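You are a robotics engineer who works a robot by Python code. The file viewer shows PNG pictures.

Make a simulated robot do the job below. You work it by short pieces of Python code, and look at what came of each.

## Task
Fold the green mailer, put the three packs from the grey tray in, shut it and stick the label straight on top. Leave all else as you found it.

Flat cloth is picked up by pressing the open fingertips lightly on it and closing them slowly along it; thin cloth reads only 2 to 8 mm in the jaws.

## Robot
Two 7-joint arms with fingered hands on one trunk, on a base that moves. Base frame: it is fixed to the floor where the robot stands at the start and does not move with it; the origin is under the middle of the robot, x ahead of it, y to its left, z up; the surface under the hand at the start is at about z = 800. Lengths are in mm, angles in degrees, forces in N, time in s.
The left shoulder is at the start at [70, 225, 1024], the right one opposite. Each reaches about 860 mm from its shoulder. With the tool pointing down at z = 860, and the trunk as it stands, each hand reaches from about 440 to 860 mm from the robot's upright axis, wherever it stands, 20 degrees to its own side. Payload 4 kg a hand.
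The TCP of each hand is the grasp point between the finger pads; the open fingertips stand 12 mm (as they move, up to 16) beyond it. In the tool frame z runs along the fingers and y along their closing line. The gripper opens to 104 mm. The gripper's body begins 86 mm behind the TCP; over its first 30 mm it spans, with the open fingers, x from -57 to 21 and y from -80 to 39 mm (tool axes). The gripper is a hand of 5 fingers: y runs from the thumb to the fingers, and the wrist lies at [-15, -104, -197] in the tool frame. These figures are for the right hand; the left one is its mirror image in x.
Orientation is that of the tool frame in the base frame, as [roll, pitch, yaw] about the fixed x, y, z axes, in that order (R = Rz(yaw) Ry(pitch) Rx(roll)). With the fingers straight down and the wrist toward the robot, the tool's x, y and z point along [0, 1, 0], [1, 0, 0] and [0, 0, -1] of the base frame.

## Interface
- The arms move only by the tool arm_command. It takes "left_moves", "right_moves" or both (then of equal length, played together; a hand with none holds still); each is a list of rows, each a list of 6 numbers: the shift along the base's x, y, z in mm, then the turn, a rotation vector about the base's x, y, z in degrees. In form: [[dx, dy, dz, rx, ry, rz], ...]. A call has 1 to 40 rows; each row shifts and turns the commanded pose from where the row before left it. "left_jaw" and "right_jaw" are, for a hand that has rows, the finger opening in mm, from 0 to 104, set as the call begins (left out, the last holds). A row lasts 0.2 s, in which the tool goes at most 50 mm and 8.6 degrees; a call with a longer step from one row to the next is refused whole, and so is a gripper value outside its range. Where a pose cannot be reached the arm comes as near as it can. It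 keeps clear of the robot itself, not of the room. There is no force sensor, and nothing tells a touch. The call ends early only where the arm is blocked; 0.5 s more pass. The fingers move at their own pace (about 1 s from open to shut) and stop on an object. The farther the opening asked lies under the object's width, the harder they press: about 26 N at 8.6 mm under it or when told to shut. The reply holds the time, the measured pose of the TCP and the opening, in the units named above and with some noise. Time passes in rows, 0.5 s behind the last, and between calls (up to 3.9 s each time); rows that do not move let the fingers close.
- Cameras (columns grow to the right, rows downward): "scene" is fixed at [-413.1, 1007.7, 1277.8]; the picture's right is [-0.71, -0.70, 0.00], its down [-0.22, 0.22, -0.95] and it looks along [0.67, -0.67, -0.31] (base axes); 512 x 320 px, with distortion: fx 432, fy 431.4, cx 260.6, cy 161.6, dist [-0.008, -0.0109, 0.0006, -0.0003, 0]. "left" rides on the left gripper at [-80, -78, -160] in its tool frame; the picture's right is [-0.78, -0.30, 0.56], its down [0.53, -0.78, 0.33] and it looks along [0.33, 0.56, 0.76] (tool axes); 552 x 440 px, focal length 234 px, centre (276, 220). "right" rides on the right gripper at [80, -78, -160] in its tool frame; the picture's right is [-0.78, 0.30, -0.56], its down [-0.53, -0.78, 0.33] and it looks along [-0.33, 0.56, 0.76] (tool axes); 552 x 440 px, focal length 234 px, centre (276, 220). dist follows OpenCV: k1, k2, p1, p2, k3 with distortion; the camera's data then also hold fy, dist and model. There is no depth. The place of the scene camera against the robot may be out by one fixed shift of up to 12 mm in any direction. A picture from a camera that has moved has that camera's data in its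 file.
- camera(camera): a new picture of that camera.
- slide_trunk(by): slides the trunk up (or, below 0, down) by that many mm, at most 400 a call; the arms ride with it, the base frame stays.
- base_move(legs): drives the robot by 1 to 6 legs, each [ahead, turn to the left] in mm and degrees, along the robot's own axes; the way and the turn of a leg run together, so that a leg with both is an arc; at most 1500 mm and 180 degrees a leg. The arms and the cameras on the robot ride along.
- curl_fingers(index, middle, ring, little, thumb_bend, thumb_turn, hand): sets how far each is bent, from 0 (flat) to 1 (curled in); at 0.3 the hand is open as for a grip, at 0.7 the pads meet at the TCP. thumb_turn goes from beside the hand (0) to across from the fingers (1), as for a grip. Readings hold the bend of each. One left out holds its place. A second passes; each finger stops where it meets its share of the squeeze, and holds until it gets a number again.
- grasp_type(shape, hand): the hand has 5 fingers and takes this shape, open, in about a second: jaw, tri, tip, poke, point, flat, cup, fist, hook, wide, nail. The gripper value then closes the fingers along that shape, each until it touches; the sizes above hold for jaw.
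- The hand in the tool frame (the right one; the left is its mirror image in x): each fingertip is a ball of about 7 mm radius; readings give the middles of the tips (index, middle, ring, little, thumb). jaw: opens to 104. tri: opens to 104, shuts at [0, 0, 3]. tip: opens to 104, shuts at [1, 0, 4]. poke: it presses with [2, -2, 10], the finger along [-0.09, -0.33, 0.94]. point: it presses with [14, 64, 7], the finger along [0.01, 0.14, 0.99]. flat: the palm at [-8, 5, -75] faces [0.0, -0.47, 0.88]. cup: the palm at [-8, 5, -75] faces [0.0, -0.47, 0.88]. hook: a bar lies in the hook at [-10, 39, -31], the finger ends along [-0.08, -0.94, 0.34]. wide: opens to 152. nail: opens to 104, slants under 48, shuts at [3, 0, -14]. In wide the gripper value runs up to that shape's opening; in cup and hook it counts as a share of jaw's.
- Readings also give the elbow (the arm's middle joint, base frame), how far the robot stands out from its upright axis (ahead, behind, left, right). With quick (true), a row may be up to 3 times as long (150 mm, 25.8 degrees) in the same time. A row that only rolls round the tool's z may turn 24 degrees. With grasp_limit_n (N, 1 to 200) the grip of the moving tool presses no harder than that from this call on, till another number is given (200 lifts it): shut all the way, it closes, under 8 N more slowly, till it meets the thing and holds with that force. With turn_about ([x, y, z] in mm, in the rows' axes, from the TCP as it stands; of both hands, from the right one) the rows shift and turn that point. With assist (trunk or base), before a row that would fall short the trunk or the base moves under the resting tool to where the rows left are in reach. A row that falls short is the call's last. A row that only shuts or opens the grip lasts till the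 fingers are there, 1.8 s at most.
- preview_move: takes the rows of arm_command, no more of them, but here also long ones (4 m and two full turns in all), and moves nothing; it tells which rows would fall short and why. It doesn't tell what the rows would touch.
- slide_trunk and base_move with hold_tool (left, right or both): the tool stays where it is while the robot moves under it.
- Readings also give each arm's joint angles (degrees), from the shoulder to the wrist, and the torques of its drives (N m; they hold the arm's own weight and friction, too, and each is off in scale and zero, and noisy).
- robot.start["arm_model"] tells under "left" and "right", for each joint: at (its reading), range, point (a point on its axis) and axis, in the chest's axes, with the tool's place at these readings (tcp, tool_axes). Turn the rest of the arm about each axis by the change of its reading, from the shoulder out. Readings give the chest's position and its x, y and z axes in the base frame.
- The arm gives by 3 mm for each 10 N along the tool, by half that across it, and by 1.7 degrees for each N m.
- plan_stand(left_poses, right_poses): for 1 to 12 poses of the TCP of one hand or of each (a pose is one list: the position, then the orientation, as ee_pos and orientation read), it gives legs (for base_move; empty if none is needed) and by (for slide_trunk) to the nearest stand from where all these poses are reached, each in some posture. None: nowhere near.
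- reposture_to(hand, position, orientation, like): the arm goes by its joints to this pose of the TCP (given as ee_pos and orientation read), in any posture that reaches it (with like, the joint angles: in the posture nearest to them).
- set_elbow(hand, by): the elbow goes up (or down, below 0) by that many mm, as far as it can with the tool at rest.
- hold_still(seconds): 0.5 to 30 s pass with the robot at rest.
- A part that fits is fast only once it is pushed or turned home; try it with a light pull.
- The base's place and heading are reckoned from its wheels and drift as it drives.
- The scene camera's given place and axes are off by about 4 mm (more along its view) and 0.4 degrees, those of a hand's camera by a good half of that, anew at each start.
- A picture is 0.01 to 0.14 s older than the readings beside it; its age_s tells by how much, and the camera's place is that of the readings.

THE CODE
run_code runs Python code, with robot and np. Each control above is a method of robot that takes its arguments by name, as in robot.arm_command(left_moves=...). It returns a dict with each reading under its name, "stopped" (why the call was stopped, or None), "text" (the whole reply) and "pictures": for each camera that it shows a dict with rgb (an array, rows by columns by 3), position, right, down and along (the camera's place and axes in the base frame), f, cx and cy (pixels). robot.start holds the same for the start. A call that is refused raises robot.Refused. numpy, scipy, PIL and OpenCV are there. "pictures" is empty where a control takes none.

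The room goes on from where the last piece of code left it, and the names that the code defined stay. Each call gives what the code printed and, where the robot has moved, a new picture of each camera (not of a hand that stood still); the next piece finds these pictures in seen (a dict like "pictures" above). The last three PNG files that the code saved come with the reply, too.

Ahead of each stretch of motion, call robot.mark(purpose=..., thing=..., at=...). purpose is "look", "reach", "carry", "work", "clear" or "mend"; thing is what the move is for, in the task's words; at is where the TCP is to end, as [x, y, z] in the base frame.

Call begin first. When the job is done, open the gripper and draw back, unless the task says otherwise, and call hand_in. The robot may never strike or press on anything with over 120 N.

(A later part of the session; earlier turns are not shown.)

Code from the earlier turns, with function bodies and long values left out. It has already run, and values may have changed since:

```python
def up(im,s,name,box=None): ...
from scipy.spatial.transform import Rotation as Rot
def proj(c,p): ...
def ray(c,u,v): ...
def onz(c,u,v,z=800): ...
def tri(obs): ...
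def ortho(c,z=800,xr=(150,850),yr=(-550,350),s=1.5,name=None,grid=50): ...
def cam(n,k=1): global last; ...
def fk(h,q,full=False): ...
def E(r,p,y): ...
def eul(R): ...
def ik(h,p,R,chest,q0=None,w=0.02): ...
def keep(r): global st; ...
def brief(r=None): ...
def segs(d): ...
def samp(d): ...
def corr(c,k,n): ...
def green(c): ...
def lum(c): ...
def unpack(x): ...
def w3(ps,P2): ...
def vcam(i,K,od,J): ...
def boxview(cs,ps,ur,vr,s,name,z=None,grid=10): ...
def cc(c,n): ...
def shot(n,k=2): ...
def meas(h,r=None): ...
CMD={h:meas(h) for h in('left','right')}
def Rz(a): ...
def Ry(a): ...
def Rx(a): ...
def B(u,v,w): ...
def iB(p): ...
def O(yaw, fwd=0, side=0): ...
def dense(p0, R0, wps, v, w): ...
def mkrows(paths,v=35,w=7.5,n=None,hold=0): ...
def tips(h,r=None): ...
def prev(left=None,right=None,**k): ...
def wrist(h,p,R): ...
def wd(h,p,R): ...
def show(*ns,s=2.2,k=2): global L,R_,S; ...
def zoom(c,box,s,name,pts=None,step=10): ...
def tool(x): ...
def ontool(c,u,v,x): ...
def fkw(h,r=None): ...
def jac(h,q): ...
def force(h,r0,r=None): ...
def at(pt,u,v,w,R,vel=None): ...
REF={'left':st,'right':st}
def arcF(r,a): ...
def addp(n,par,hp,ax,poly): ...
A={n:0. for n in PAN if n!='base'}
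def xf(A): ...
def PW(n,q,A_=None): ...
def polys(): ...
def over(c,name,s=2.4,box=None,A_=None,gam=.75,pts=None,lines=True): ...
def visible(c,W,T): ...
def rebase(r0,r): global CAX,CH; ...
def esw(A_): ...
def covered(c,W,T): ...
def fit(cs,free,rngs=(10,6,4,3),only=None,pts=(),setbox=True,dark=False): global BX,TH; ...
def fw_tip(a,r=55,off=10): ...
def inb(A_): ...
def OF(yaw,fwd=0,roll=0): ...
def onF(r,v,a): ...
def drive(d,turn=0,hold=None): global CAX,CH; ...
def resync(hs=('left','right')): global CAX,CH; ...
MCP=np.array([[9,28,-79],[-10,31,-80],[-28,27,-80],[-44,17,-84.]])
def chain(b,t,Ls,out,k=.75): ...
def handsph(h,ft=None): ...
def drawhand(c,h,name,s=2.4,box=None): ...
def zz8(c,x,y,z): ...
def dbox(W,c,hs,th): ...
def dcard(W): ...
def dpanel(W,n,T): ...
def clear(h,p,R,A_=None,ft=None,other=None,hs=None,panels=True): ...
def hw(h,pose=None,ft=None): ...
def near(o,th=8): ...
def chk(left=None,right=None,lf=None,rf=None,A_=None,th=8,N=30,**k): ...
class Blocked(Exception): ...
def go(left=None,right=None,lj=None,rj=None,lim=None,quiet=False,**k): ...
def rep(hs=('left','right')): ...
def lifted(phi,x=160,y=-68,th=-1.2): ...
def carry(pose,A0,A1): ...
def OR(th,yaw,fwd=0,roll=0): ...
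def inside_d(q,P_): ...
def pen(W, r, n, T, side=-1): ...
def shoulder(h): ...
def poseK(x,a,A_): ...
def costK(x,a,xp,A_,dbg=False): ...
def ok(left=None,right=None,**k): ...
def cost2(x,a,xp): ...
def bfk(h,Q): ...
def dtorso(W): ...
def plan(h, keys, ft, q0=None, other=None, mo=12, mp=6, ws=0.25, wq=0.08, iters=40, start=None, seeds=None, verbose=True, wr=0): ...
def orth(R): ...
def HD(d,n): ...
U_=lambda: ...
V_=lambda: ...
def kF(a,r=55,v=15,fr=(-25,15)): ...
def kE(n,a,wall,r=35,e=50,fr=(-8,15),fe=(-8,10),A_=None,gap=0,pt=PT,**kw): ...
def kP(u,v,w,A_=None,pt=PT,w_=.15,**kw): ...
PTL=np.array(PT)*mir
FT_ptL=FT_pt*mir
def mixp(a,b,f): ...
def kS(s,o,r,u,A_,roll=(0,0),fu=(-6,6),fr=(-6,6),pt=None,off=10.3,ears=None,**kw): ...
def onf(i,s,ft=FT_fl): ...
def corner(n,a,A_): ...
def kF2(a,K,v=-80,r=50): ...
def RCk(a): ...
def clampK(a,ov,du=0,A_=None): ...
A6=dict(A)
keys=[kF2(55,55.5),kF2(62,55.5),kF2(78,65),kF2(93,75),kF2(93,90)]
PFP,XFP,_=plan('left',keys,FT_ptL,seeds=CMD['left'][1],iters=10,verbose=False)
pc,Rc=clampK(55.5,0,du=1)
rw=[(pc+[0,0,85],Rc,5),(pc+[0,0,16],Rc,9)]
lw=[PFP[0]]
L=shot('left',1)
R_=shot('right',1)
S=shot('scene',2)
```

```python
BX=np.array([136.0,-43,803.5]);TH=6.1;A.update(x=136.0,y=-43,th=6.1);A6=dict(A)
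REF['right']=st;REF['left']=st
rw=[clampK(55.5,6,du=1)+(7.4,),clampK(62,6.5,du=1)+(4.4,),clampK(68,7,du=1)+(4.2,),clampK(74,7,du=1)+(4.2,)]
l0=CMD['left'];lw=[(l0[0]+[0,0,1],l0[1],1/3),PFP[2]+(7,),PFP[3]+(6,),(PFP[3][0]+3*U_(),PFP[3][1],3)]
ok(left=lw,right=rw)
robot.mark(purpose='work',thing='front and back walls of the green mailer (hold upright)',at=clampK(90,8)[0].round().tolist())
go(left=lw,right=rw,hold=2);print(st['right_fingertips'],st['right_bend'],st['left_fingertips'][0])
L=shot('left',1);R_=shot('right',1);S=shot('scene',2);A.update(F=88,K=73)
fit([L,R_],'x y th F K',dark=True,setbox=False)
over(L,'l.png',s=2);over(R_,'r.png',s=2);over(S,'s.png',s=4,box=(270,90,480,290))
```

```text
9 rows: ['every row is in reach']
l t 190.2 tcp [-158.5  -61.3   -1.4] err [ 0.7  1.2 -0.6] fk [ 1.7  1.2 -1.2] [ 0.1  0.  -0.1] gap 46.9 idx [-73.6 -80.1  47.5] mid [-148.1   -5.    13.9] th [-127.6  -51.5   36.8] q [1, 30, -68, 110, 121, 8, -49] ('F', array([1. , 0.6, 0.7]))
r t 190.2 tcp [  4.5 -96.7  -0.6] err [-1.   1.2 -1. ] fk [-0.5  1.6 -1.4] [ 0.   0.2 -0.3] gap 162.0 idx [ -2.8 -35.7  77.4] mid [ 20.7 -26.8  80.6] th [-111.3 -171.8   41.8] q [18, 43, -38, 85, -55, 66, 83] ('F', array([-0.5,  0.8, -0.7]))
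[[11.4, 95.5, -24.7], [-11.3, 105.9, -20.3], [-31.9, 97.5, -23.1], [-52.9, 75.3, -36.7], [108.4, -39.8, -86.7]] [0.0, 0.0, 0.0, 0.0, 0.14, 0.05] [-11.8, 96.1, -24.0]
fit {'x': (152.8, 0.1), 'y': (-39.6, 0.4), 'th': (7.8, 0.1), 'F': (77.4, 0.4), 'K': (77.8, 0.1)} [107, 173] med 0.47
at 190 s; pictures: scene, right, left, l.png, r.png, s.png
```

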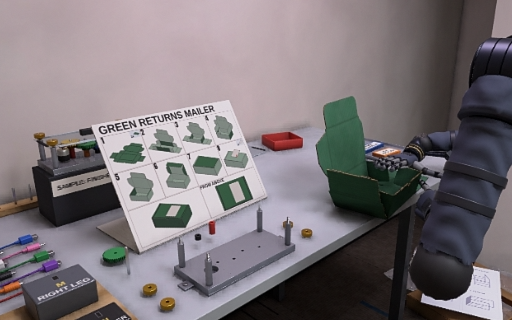

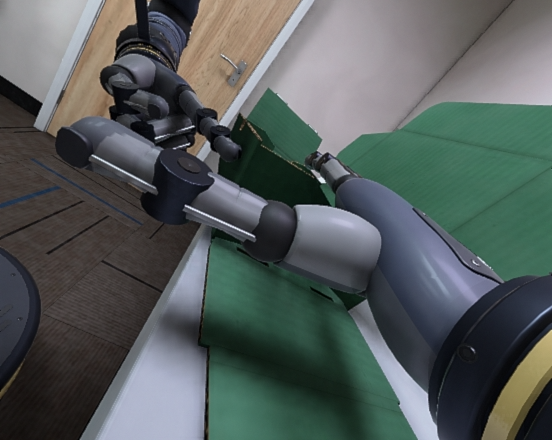

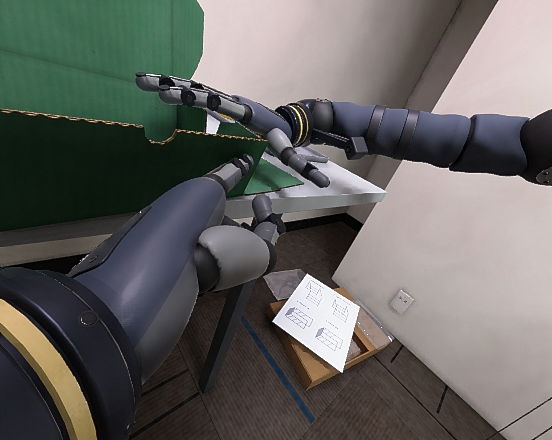

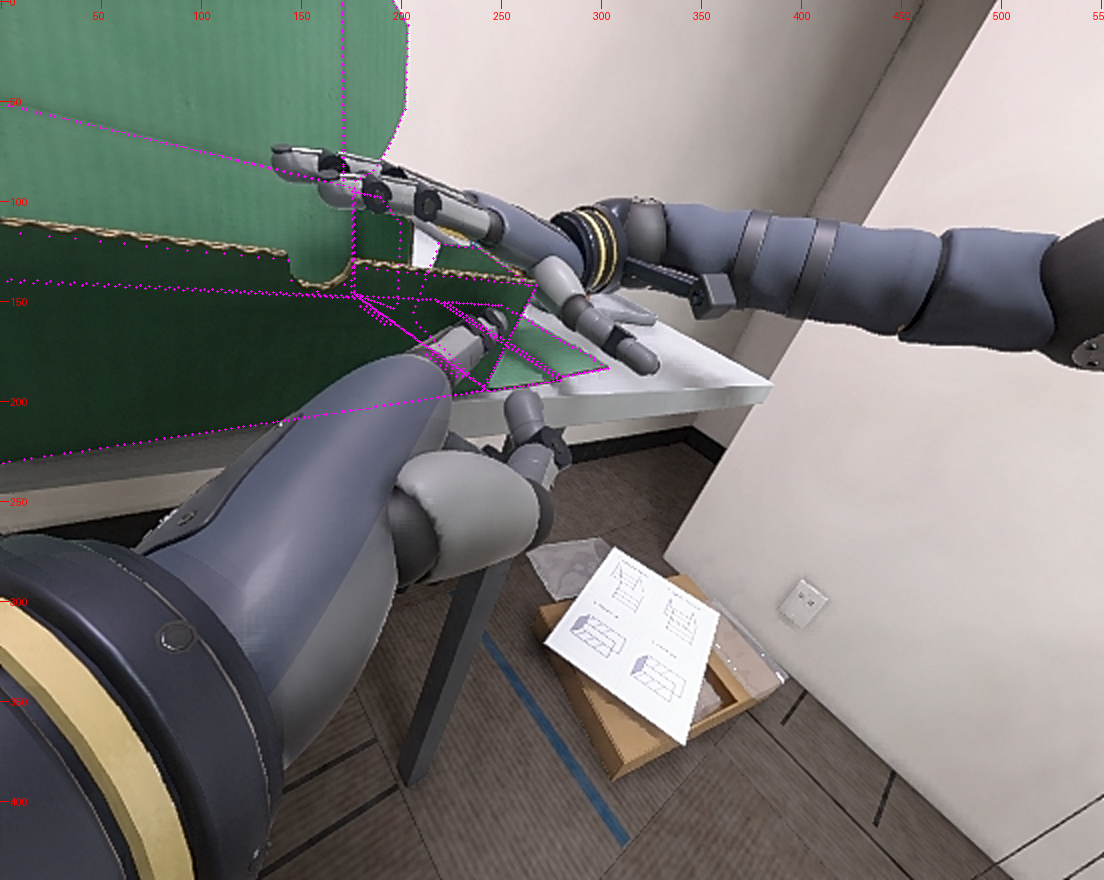

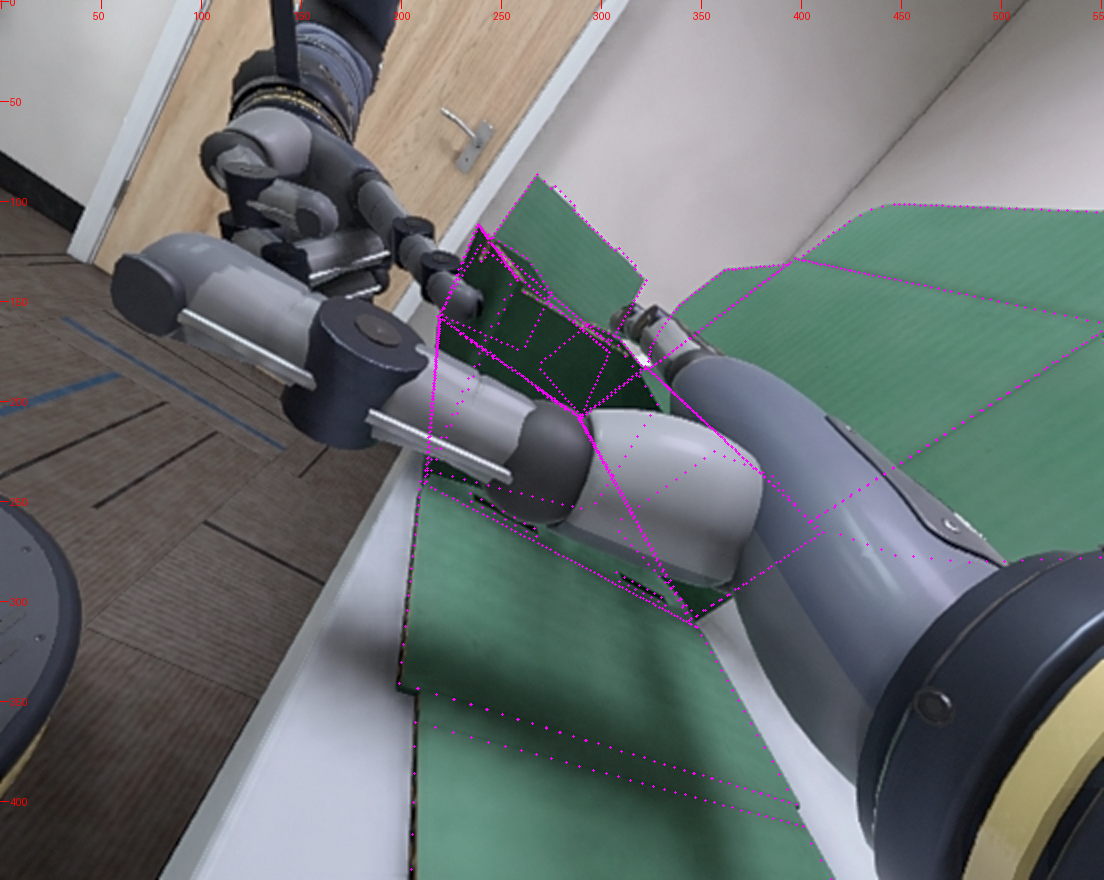

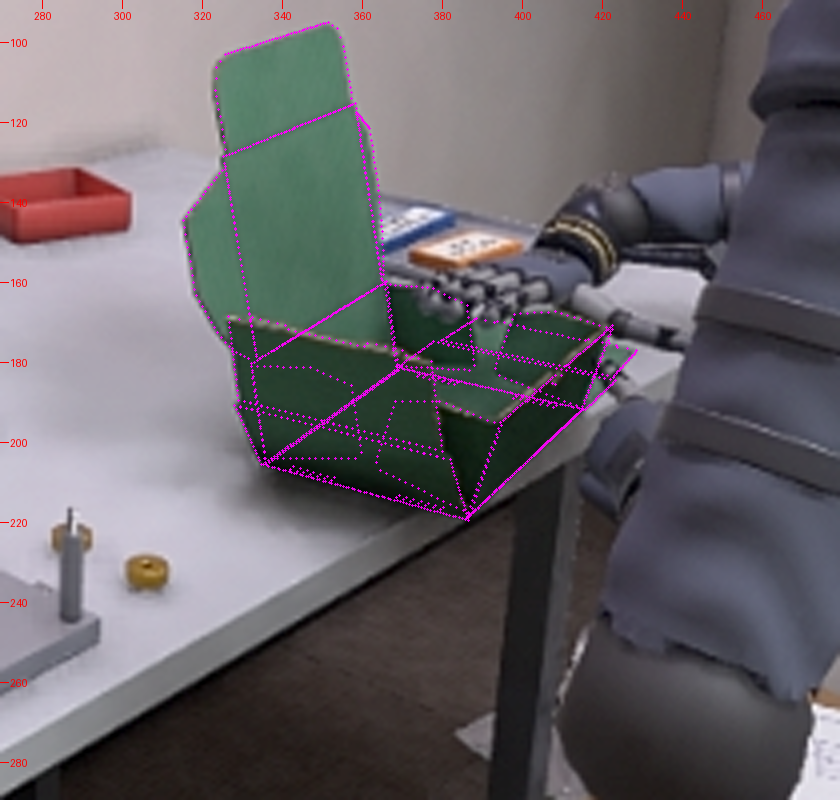

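```python
L=shot('left',2);R_=shot('right',2);S=shot('scene',2)
for cs in([L],[R_],[S]):
    A0=dict(A);fit(cs,'x y th F K',dark=True,setbox=False);A.update(A0)
fit([L,R_,S],'x y th F K eFR eKR',dark=True)
def cross(h,ft=None,pose=None):
    p,R=pose or meas(h);ft=np.array(st[h+'_fingertips'] if ft is None else ft);o=[]
    for i in range(4):
        a,b=iB(p+R@MCP[i]),iB(p+R@ft[i]);f=(-106-a[1])/(b[1]-a[1]);o.append(a+f*(b-a))
    return np.array(o)
def earpts(n,A_=None):
    su=-1 if n[1]=='F' else 1;sv=-1 if n[2]=='R' else 1
    return iB(PW(n,[[su*141,sv*110,-1.5],[su*138.5,sv*151,-1.5],[su*125.2,sv*177.6,-1.5],[su*79,sv*177.6,-1.5]],A_))
print(cross('right').round(1));print(earpts('eFR').round(1),earpts('eKR').round(1));rep()
print(near(clear('right',*meas('right')),12))
over(L,'l.png',s=5,box=(120,50,330,210),lines=False);over(S,'s.png',s=9,box=(350,130,450,200),lines=False)
```

```text
fit {'x': (153.1, 0.3), 'y': (-41.7, 0.7), 'th': (7.9, 0.1), 'F': (78.6, 0.6), 'K': (77.0, 0.5)} [112] med 0.4
fit {'x': (153.1, 0.2), 'y': (-40.1, 0.5), 'th': (7.7, 0.1), 'F': (76.9, 0.7), 'K': (77.9, 0.1)} [172] med 0.49
fit {'x': (153.7, 0.4), 'y': (-40.6, 0.7), 'th': (8.4, 0.1), 'F': (84.6, 2.0), 'K': (77.7, 0.2)} [277] med 0.08
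fit {'x': (152.9, 0.1), 'y': (-39.8, 0.3), 'th': (7.8, 0.0), 'F': (77.9, 0.4), 'K': (77.7, 0.1), 'eFR': (94.0, 0.9), 'eKR': (92.7, 0.7)} [112, 172, 280] med 0.48
[[ -27.2 -106.    78.5]
 [  -7.4 -106.    81.5]
 [  11.5 -106.    79.1]
 [  30.8 -106.    76.1]]
[[ -86.1 -110.5   67. ]
 [ -45.6 -107.6   73.1]
 [ -16.8 -105.8   65.7]
 [  -7.1 -105.8   20.5]] [[  86.2 -110.5   66.9]
 [  45.7 -108.5   73.2]
 [  16.9 -107.3   65.8]
 [   7.1 -107.3   20.7]]
l t 190.2 tcp [-177.5  -57.3   -1.4] err [ 0.7  1.2 -0.6] fk [ 1.7  1.2 -1.2] [ 0.1  0.  -0.1] gap 46.9 idx [-93.2 -78.7  47.5] mid [-165.4   -1.4   13.9] th [-146.3  -48.4   36.8] q [1, 30, -68, 110, 121, 8, -49] ('F', array([1. , 0.6, 0.7]))
r t 190.2 tcp [-15.6 -97.7  -0.6] err [-1.   1.2 -1. ] fk [-0.5  1.6 -1.4] [ 0.   0.2 -0.3] gap 162.0 idx [-21.1 -36.5  77.4] mid [  2.7 -28.3  80.6] th [-133.7 -169.2   41.8] q [18, 43, -38, 85, -55, 66, 83] ('F', array([-0.5,  0.8, -0.7]))
{'eKR': (-3.8, 'lit1'), 'eFR': (1.0, 'idx1')}
at 190 s; pictures: l.png, s.png
```

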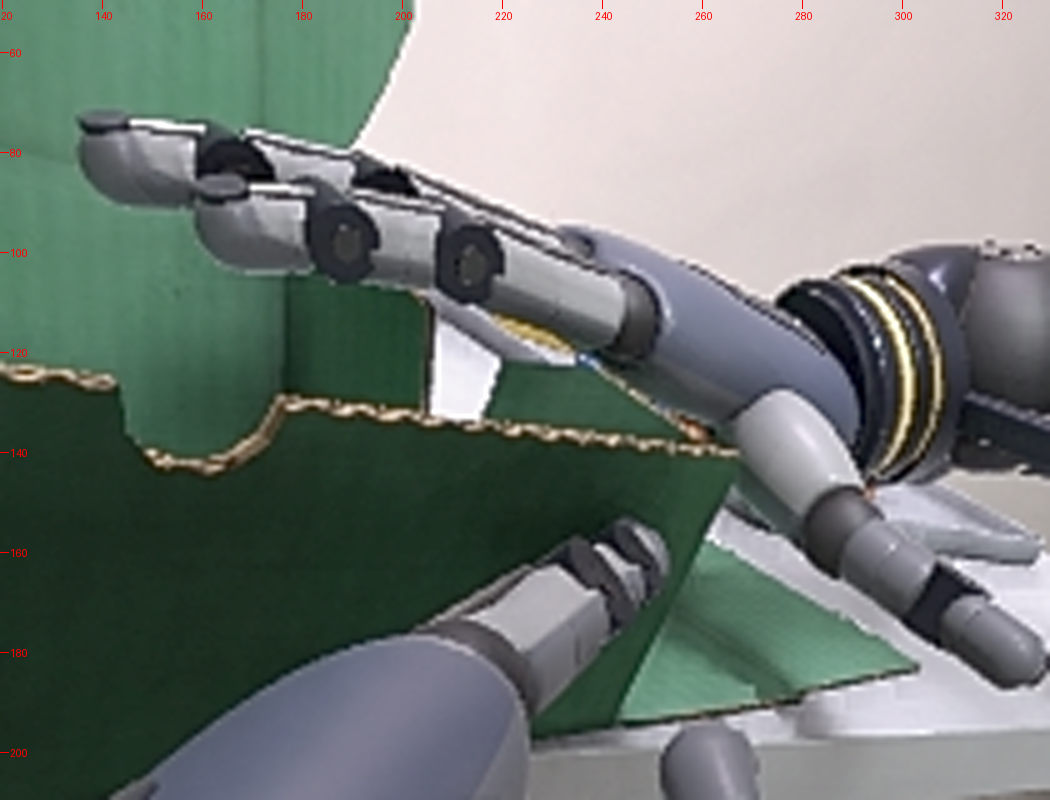

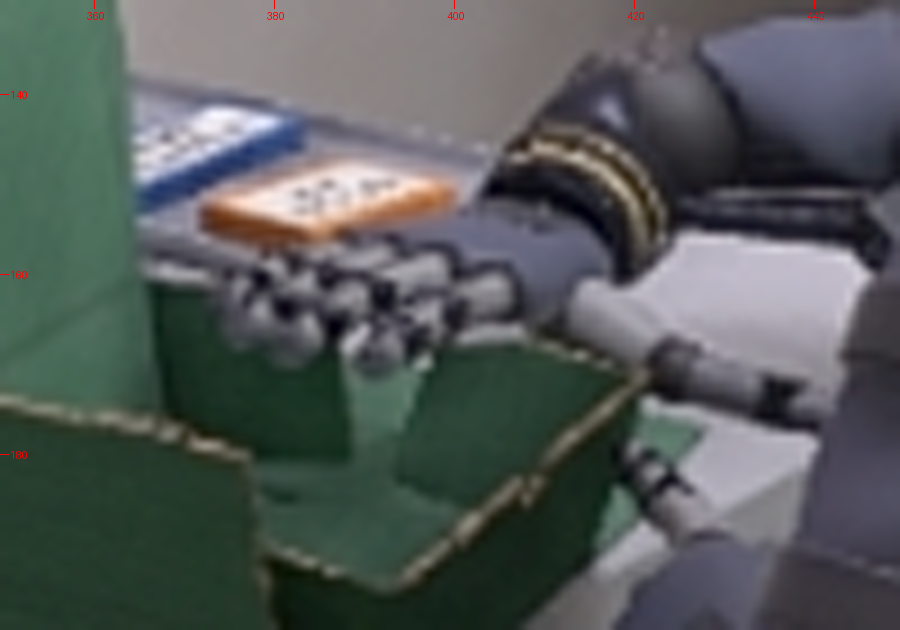

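```python
def ear2d(a,su):
    a=np.radians(a);P=np.array([[69.5,0],[67,41],[53.7,67.6],[7.5,67.6]])
    return np.c_[su*(71.5+P[:,0]*np.cos(a)-P[:,1]*np.sin(a)),-1.5+P[:,0]*np.sin(a)+P[:,1]*np.cos(a)]
def dseg(c,P):
    a,b=P[:-1],P[1:];f=np.clip(((c-a)*(b-a)).sum(1)/((b-a)**2).sum(1),0,1);return np.linalg.norm(c-a-f[:,None]*(b-a),axis=1).min()
def wfor(u,a,su,rad):
    P=ear2d(a,su);w=100.
    while dseg(np.array([u,w]),P)>rad and w>40:w-=.05
    return w
def stick(c,a0,a1,su):
    d=np.array([su*c[0]-71.5,c[1]+1.5]);t=np.radians(a1-a0);d=np.array([[np.cos(t),-np.sin(t)],[np.sin(t),np.cos(t)]])@d
    return np.array([su*(d[0]+71.5),d[1]-1.5])
def clamp_to(lit,widx):
    # move the commanded pose so that the little finger's crossing goes to lit (u,w) and the index to height widx (measured frame)
    X=cross('right');p,R=CMD['right'];c0=B(*X[3]);ang=((widx-lit[1])-(X[0,2]-X[3,2]))/(X[3,0]-X[0,0])
    dR=Rot.from_rotvec(V_()*ang).as_matrix();return (B(lit[0],-106,lit[1])+dR@(p-c0),dR@R)
X=cross('right');l0=CMD['left'];rw=[];lw=[]
for a,ovi,ovl in((77.7,1.5,0),(81,2,.3),(84.5,2.3,.6)):
    c=stick(X[3,[0,2]],77.7,a,1);c[1]-=ovl;wi=wfor(c[0]-58,a,-1,7.5)-ovi;rw.append(clamp_to(c,wi)+(2.,));print(a,c.round(1),round(wi,1),cross('right',pose=(rw[-1][0]+meas('right')[0]-CMD['right'][0],rw[-1][1]))[:,[0,2]].round(1).tolist())
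    lw.append((l0[0]+U_()*((a-77.7)*.9*1.15+.01),l0[1]))
def sync(ps,ns,h):
    # give each waypoint a speed so that it takes ns[i] rows
    o=[];p=CMD[h][0]
    for k,n in zip(ps,ns):o.append((k[0],k[1],max(np.linalg.norm(k[0]-p),1e-4)/n));p=k[0]
    return o
rw=sync(rw,[2,2,2],'right');lw=sync(lw,[2,2,2],'left');ok(left=lw,right=rw)
go(left=lw,right=rw,hold=3);print(st['left_fingertips'][0])
def look(free,cams='LRS',setbox=True,lines=True,k=1,**kw):
    global L,R_,S
    L=shot('left',k);R_=shot('right',k);S=shot('scene',2)
    if free:fit([{'L':L,'R':R_,'S':S}[c] for c in cams],free,dark=True,setbox=setbox,**kw)
    over(L,'l.png',s=2,lines=lines);over(R_,'r.png',s=2,lines=lines);over(S,'s.png',s=4,box=(270,70,480,270),lines=lines)
A.update(F=84,K=84);look('x y th F K');print(cross('right').round(1))
```

```text
77.7 [30.8 76.1] 74.2 [[-27.6, 74.2], [-8.1, 78.7], [10.9, 77.8], [30.4, 76.3]]
81 [26.4 73.3] 73.8 [[-32.0, 73.8], [-12.3, 77.5], [6.6, 75.8], [26.1, 73.5]]
84.5 [21.9 70.1] 74.2 [[-36.3, 74.1], [-16.4, 76.6], [2.4, 73.8], [21.6, 70.3]]
6 rows: ['every row is in reach']
l t 192.5 tcp [-169.9  -58.1   -0.6] err [1.5 0.6 0.2] fk [ 1.   0.7 -0.2] [ 0.1  0.  -0.1] gap 50.6 idx [-81.7 -76.9  53.8] mid [-157.7   -2.1   14.7] th [-138.6  -49.2   37.6] q [2, 30, -69, 110, 122, 8, -49] ('F', array([1.4, 0.5, 0.5]))
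r t 192.5 tcp [-26.3 -96.8  -4. ] err [-0.8  2.1  0.2] fk [ 0.2  2.7 -1. ] [-0.2  0.  -0.3] gap 162.5 idx [-31.1 -35.7  75.9] mid [ -6.  -27.1  76.5] th [-143.3 -168.1   41.7] q [17, 44, -38, 86, -55, 66, 84] ('F', array([-1.1,  0.7, -1. ]))
[-14.0, 100.1, -29.6]
fit {'x': (159.0, 0.1), 'y': (-36.9, 0.3), 'th': (8.2, 0.1), 'F': (82.5, 0.4), 'K': (76.5, 0.1)} [115, 157, 282] med 0.5
[[ -43.2 -106.    75.8]
 [ -23.  -106.    77.9]
 [  -4.1 -106.    75. ]
 [  15.3 -106.    71.5]]
at 193 s; pictures: scene, right, left, l.png, r.png, s.png
```

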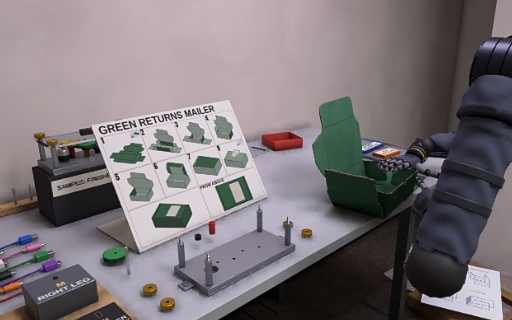

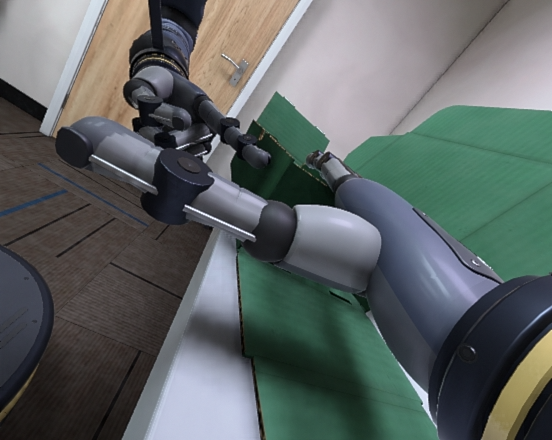

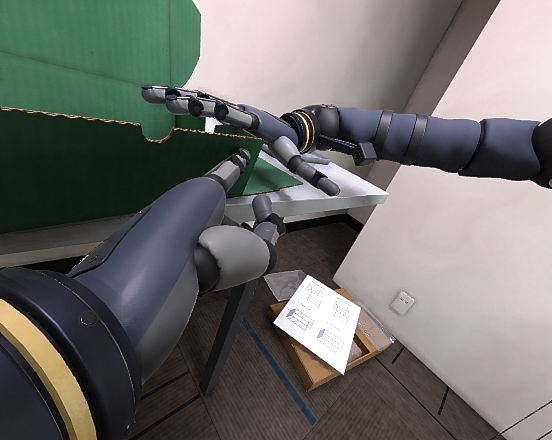

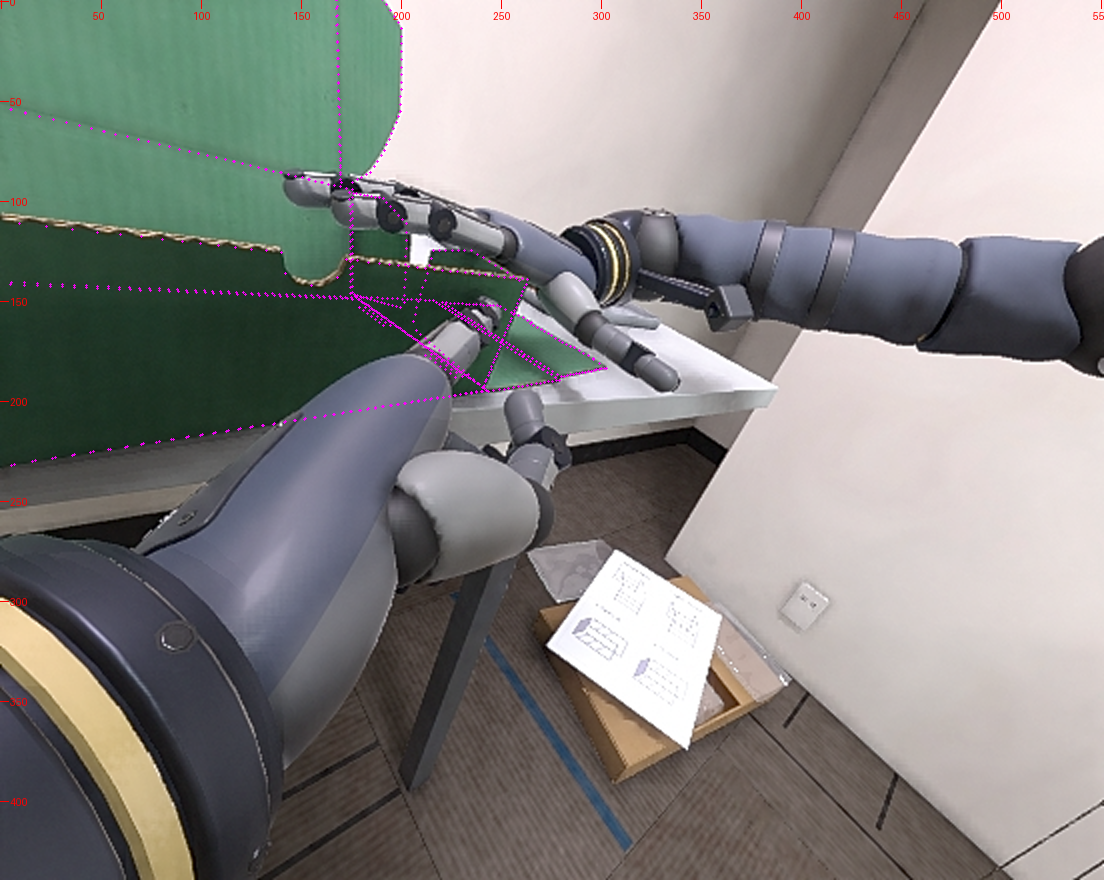

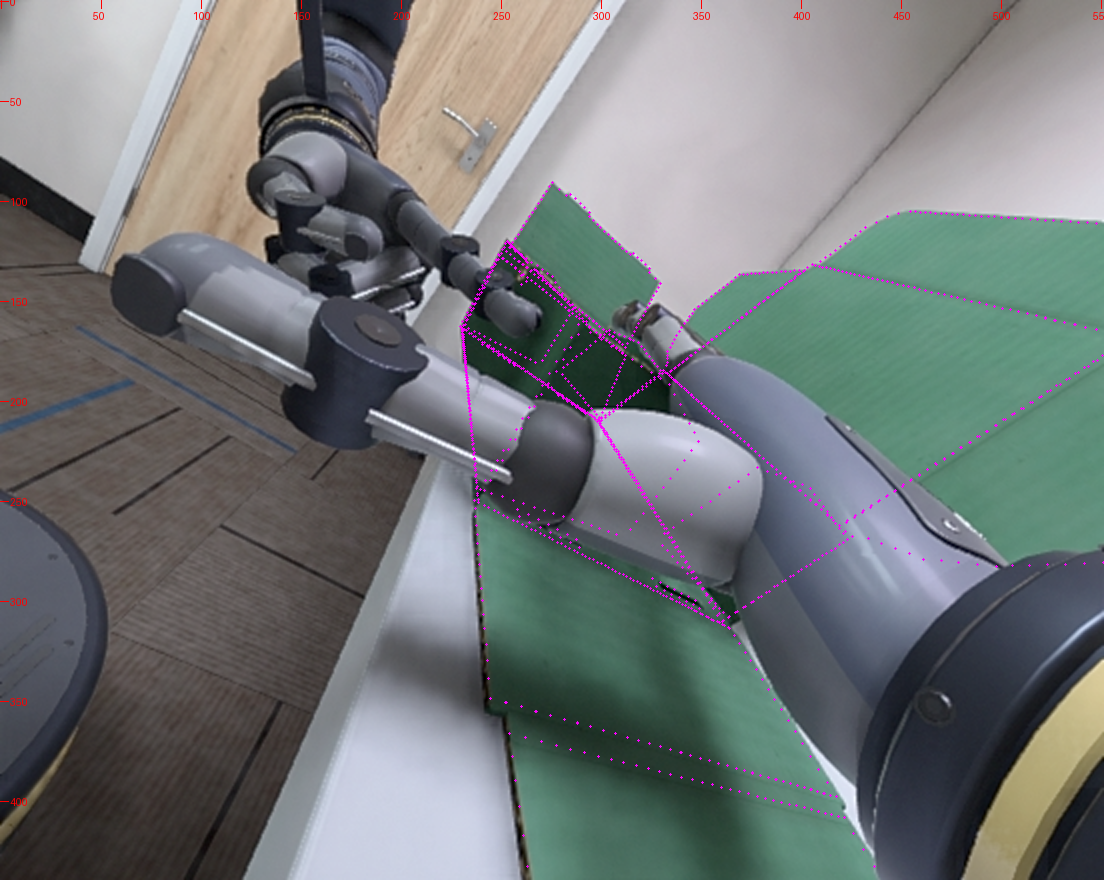

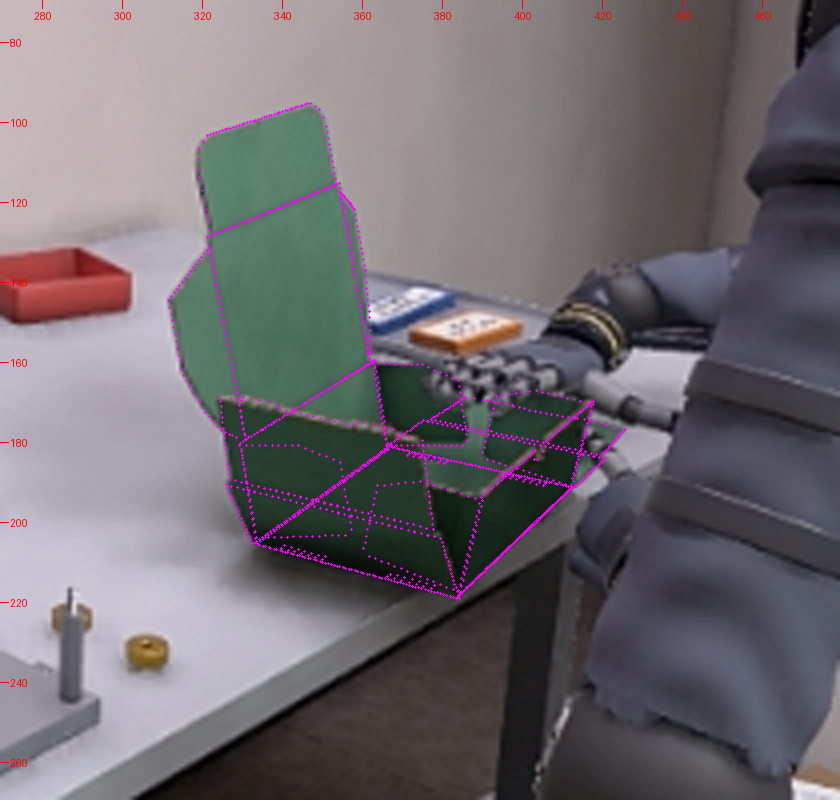

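```python
X=cross('right')
rw=sync([clamp_to(X[3,[0,2]]+[0,0],X[0,2]-7),clamp_to(X[3,[0,2]]+[0,-4],X[0,2]-8.5)],[3,3],'right');ok(right=rw)
go(right=rw,hold=2);print(st['right_fingertips'],st['left_fingertips'][0])
A.update(F=88,K=82);look('x y th F K');print(cross('right').round(1))
```

```text
6 rows: ['every row is in reach']
r t 194.6 tcp [-26.  -99.   -6.7] err [0.6 1.9 5. ] fk [1.6 1.6 3.8] [-0.1  0.3 -0. ] gap 163.6 idx [-36.6 -37.1  78.6] mid [-11.4 -29.4  75.2] th [-146.  -170.3   30.3] q [16, 43, -36, 85, -56, 66, 79] ('F', array([-4.3, -1. , -8.9]))
[[12.5, 100.6, -30.7], [-11.3, 105.9, -20.3], [-31.9, 97.5, -23.1], [-52.9, 75.3, -36.7], [108.4, -39.8, -86.7]] [-11.2, 97.8, -25.8]
fit {'x': (160.2, 0.2), 'y': (-38.4, 0.4), 'th': (8.3, 0.1), 'F': (87.3, 0.5), 'K': (76.0, 0.1)} [108, 148, 271] med 0.49
[[ -42.9 -106.    73.3]
 [ -23.  -106.    75.7]
 [  -4.  -106.    74.2]
 [  15.5 -106.    72.1]]
at 195 s; pictures: scene, right, l.png, r.png, s.png
```

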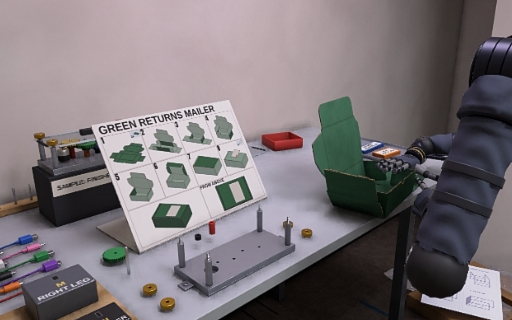

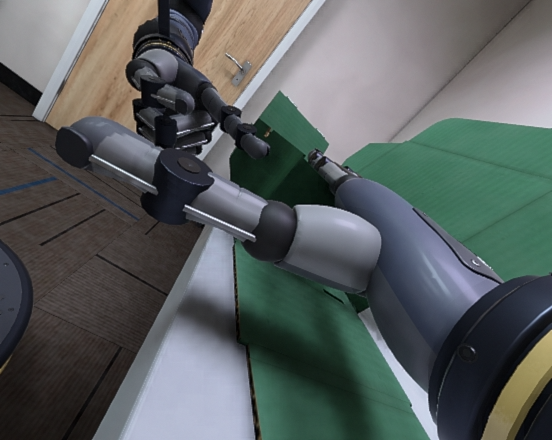

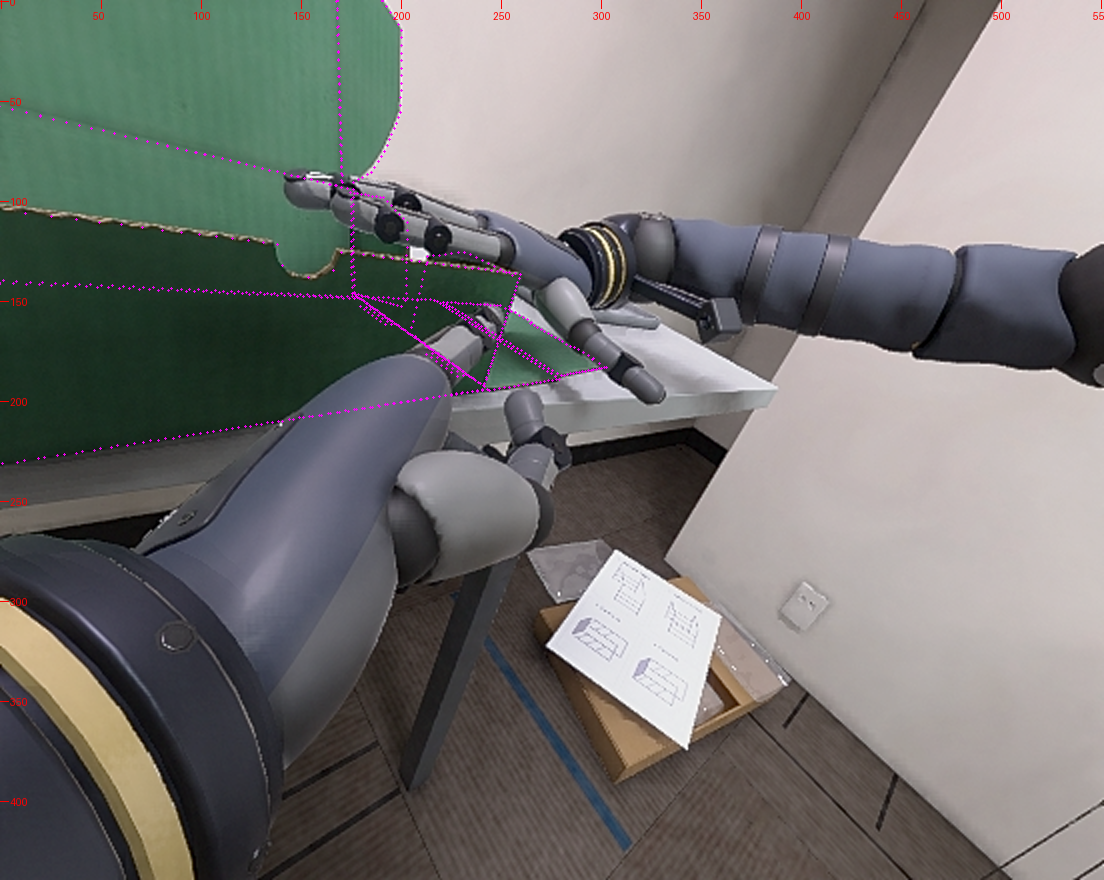

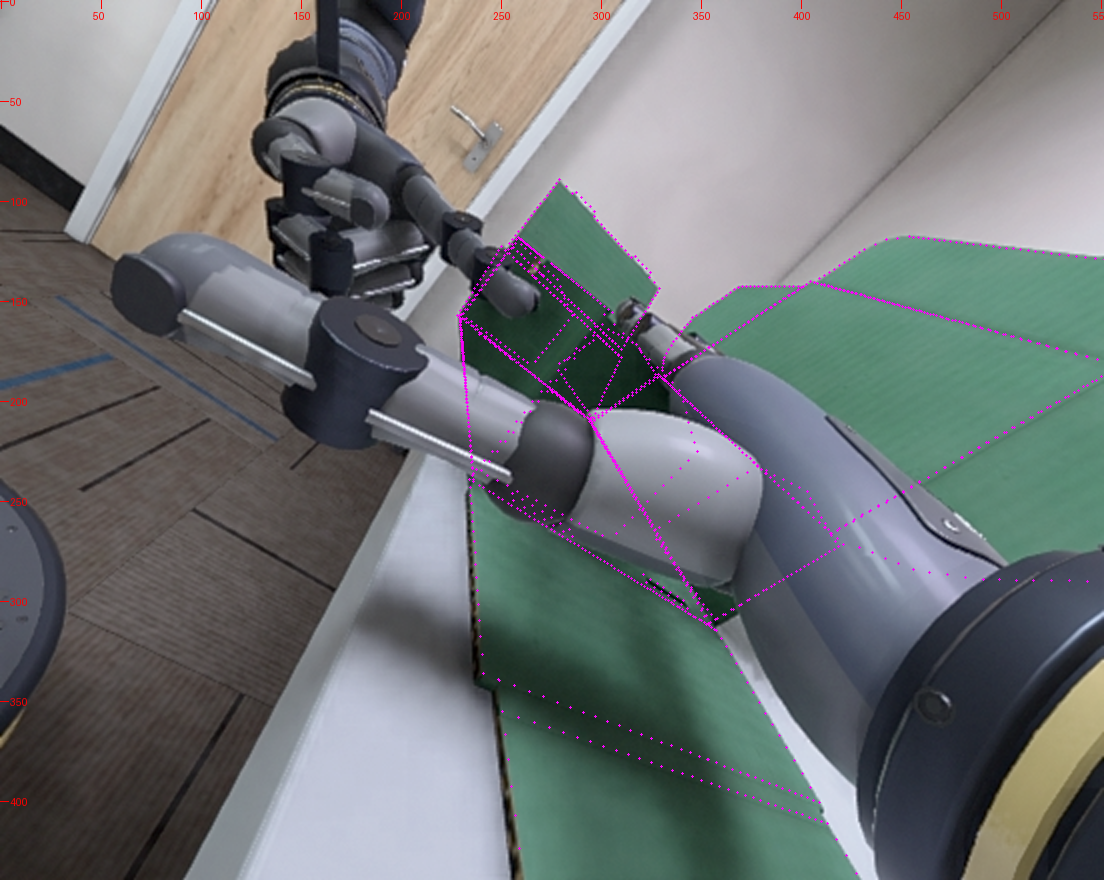

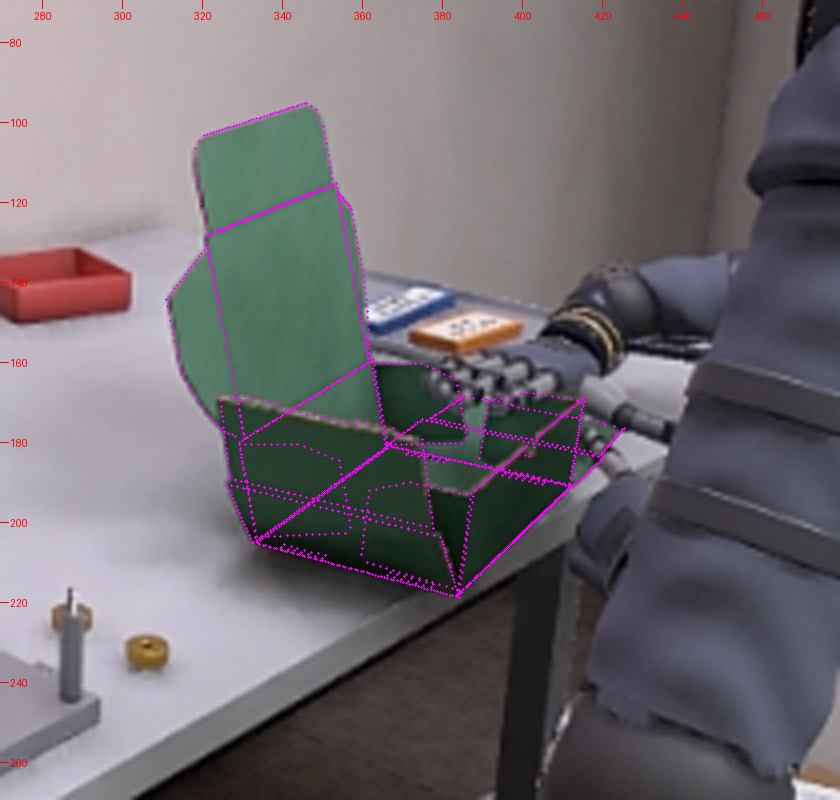

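```python
def roll_about(i,dw_other,dz=0,du=0):
    X=cross('right');p,R=CMD['right'];c0=B(*X[i])-(meas('right')[0]-p);j=3-i;ang=-dw_other/(X[j,0]-X[i,0])
    dR=Rot.from_rotvec(V_()*ang).as_matrix();return (c0+dR@(p-c0)+[0,0,dz]+du*U_(),dR@R)
t=roll_about(0,-7);print(cross('right',pose=(t[0]+meas('right')[0]-CMD['right'][0],t[1])).round(1))
ok(right=[t],n=4);go(right=[t],n=4,hold=2);print(st['right_fingertips'])
A.update(K=82);look('x y th F K');print(cross('right').round(1))
```

```text
[[ -43.3 -106.    73.2]
 [ -23.2 -106.    73.4]
 [  -4.6 -106.    69.7]
 [  14.6 -106.    65.4]]
4 rows: ['every row is in reach']
r t 196.3 tcp [-37.1 -97.2  -8.8] err [0.4 2.  4.2] fk [0.5 2.5 3.1] [ 0.  -0.9 -0.4] gap 165.0 idx [-36.7 -35.3  77.4] mid [-13.9 -27.8  71.2] th [-153.5 -167.4   39.8] q [17, 44, -37, 86, -56, 67, 84] ('F', array([-1.2,  0.8, -9.5]))
[[10.6, 101.0, -30.9], [-11.3, 105.9, -20.3], [-31.9, 97.5, -23.1], [-53.8, 82.0, -45.6], [108.4, -39.8, -86.7]]
fit {'x': (161.7, 0.2), 'y': (-39.1, 0.2), 'th': (8.5, 0.1), 'F': (85.1, 0.6), 'K': (80.4, 0.1)} [114, 145, 275] med 0.49
[[ -46.3 -106.    72.3]
 [ -26.6 -106.    72.8]
 [  -7.9 -106.    69.5]
 [  11.9 -106.    70.5]]
at 197 s; pictures: scene, right, l.png, r.png, s.png
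```

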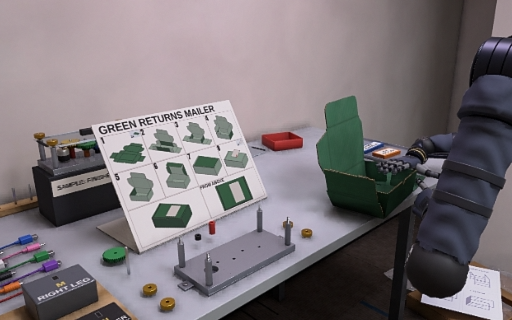

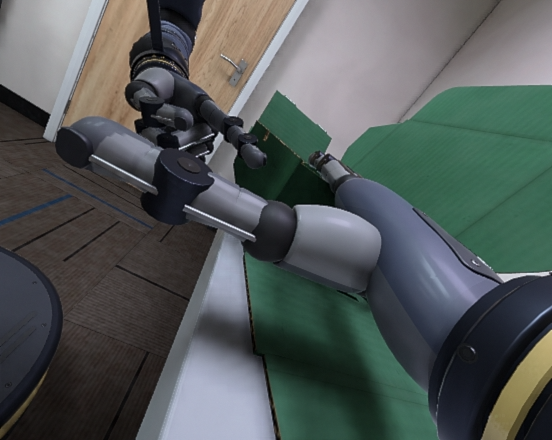

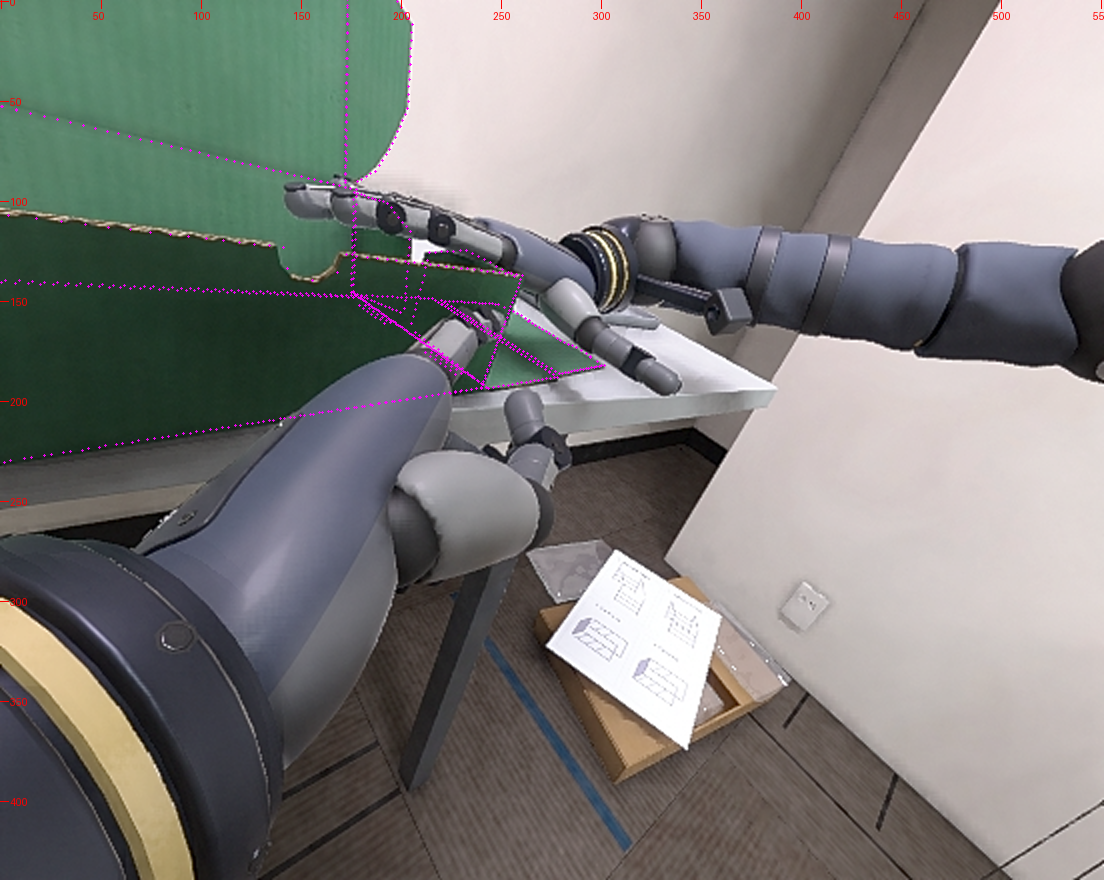

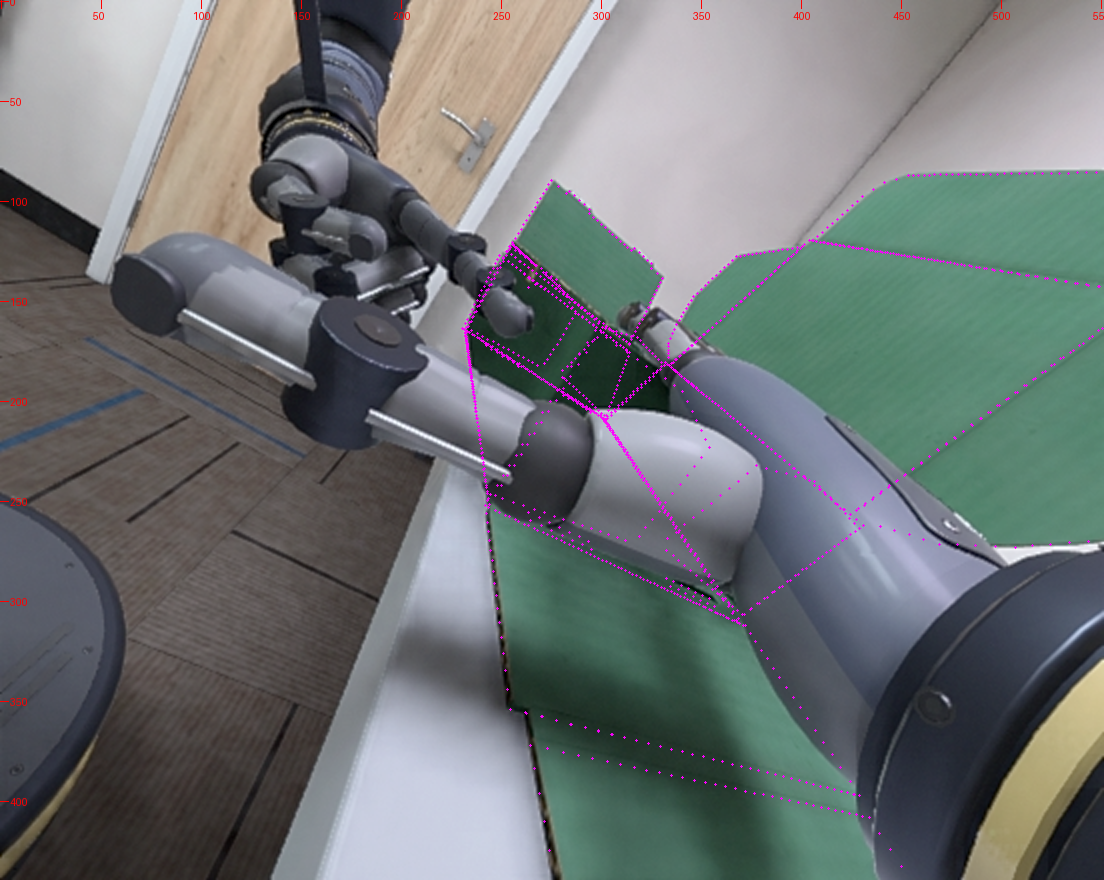

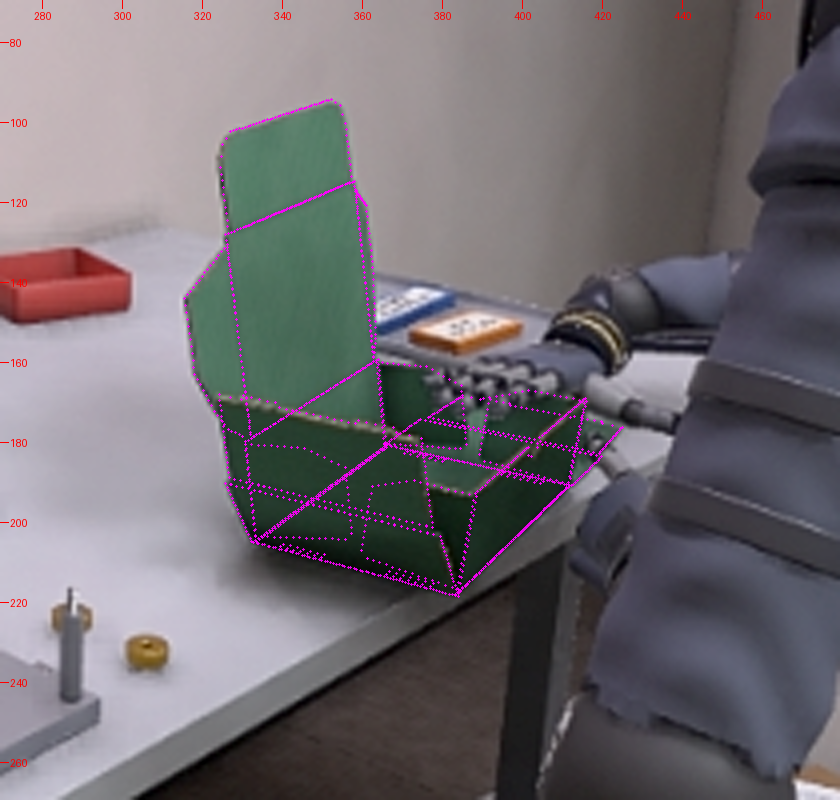

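```python
rep(['left']);t=iB(tips('left')[0]);r_=np.hypot(t[0]+71.5,t[2]+1.5);un,_=fw_tip(89,r_,8.8);print(t,un)
p,R=CMD['left'];d=un-iB(meas('left')[0]+meas('left')[1]@PTL)[0];print(d)
go(left=[(p+U_()*(d+1),R)],n=3,hold=3);print(st['left_fingertips'][0]);rep(['right'])
A.update(F=88);look('x y th F K');print(cross('right').round(1))
```

```text
l t 196.3 tcp [-179.6  -55.5   -0.4] err [1.1 0.7 0.4] fk [ 1.   1.  -1.1] [ 0.1  0.  -0. ] gap 47.0 idx [-94.9 -76.4  48.2] mid [-166.9    0.4   14.9] th [-148.3  -46.9   37.8] q [2, 30, -69, 110, 122, 8, -49] ('F', array([1.1, 2.8, 2. ]))
[-94.87896591 -76.41744832  48.17175856] -81.25677293207484
13.535640370505035
l t 198.2 tcp [-166.2  -55.3   -1.3] err [-0.   0.6 -0.5] fk [ 0.2  0.9 -1.8] [ 0.  -0.2 -0.3] gap 48.9 idx [-79.3 -75.8  47.8] mid [-153.3    0.5   14. ] th [-134.9  -46.8   37. ] q [4, 30, -69, 109, 123, 7, -48] ('F', array([3.8, 2.7, 2.3]))
[-9.7, 97.9, -26.4]
r t 198.2 tcp [-38.4 -96.8 -10. ] err [0.8 1.4 3. ] fk [-0.1  2.   1.6] [ 0.  -0.5 -0.2] gap 162.8 idx [-38.5 -34.6  71.7] mid [-14.7 -27.4  69.9] th [-154.4 -167.2   39.4] q [17, 44, -38, 85, -56, 67, 85] ('F', array([-1.8,  1.5, -6.8]))
fit {'x': (166.7, 0.2), 'y': (-37.5, 0.3), 'th': (7.6, 0.1), 'F': (92.4, 0.6), 'K': (82.3, 0.1)} [116, 127, 246] med 0.46
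[[ -48.9 -106.    70.4]
 [ -29.  -106.    71.5]
 [ -10.3 -106.    68. ]
 [  12.8 -106.    65.2]]
at 198 s; pictures: scene, left, l.png, r.png, s.png
```

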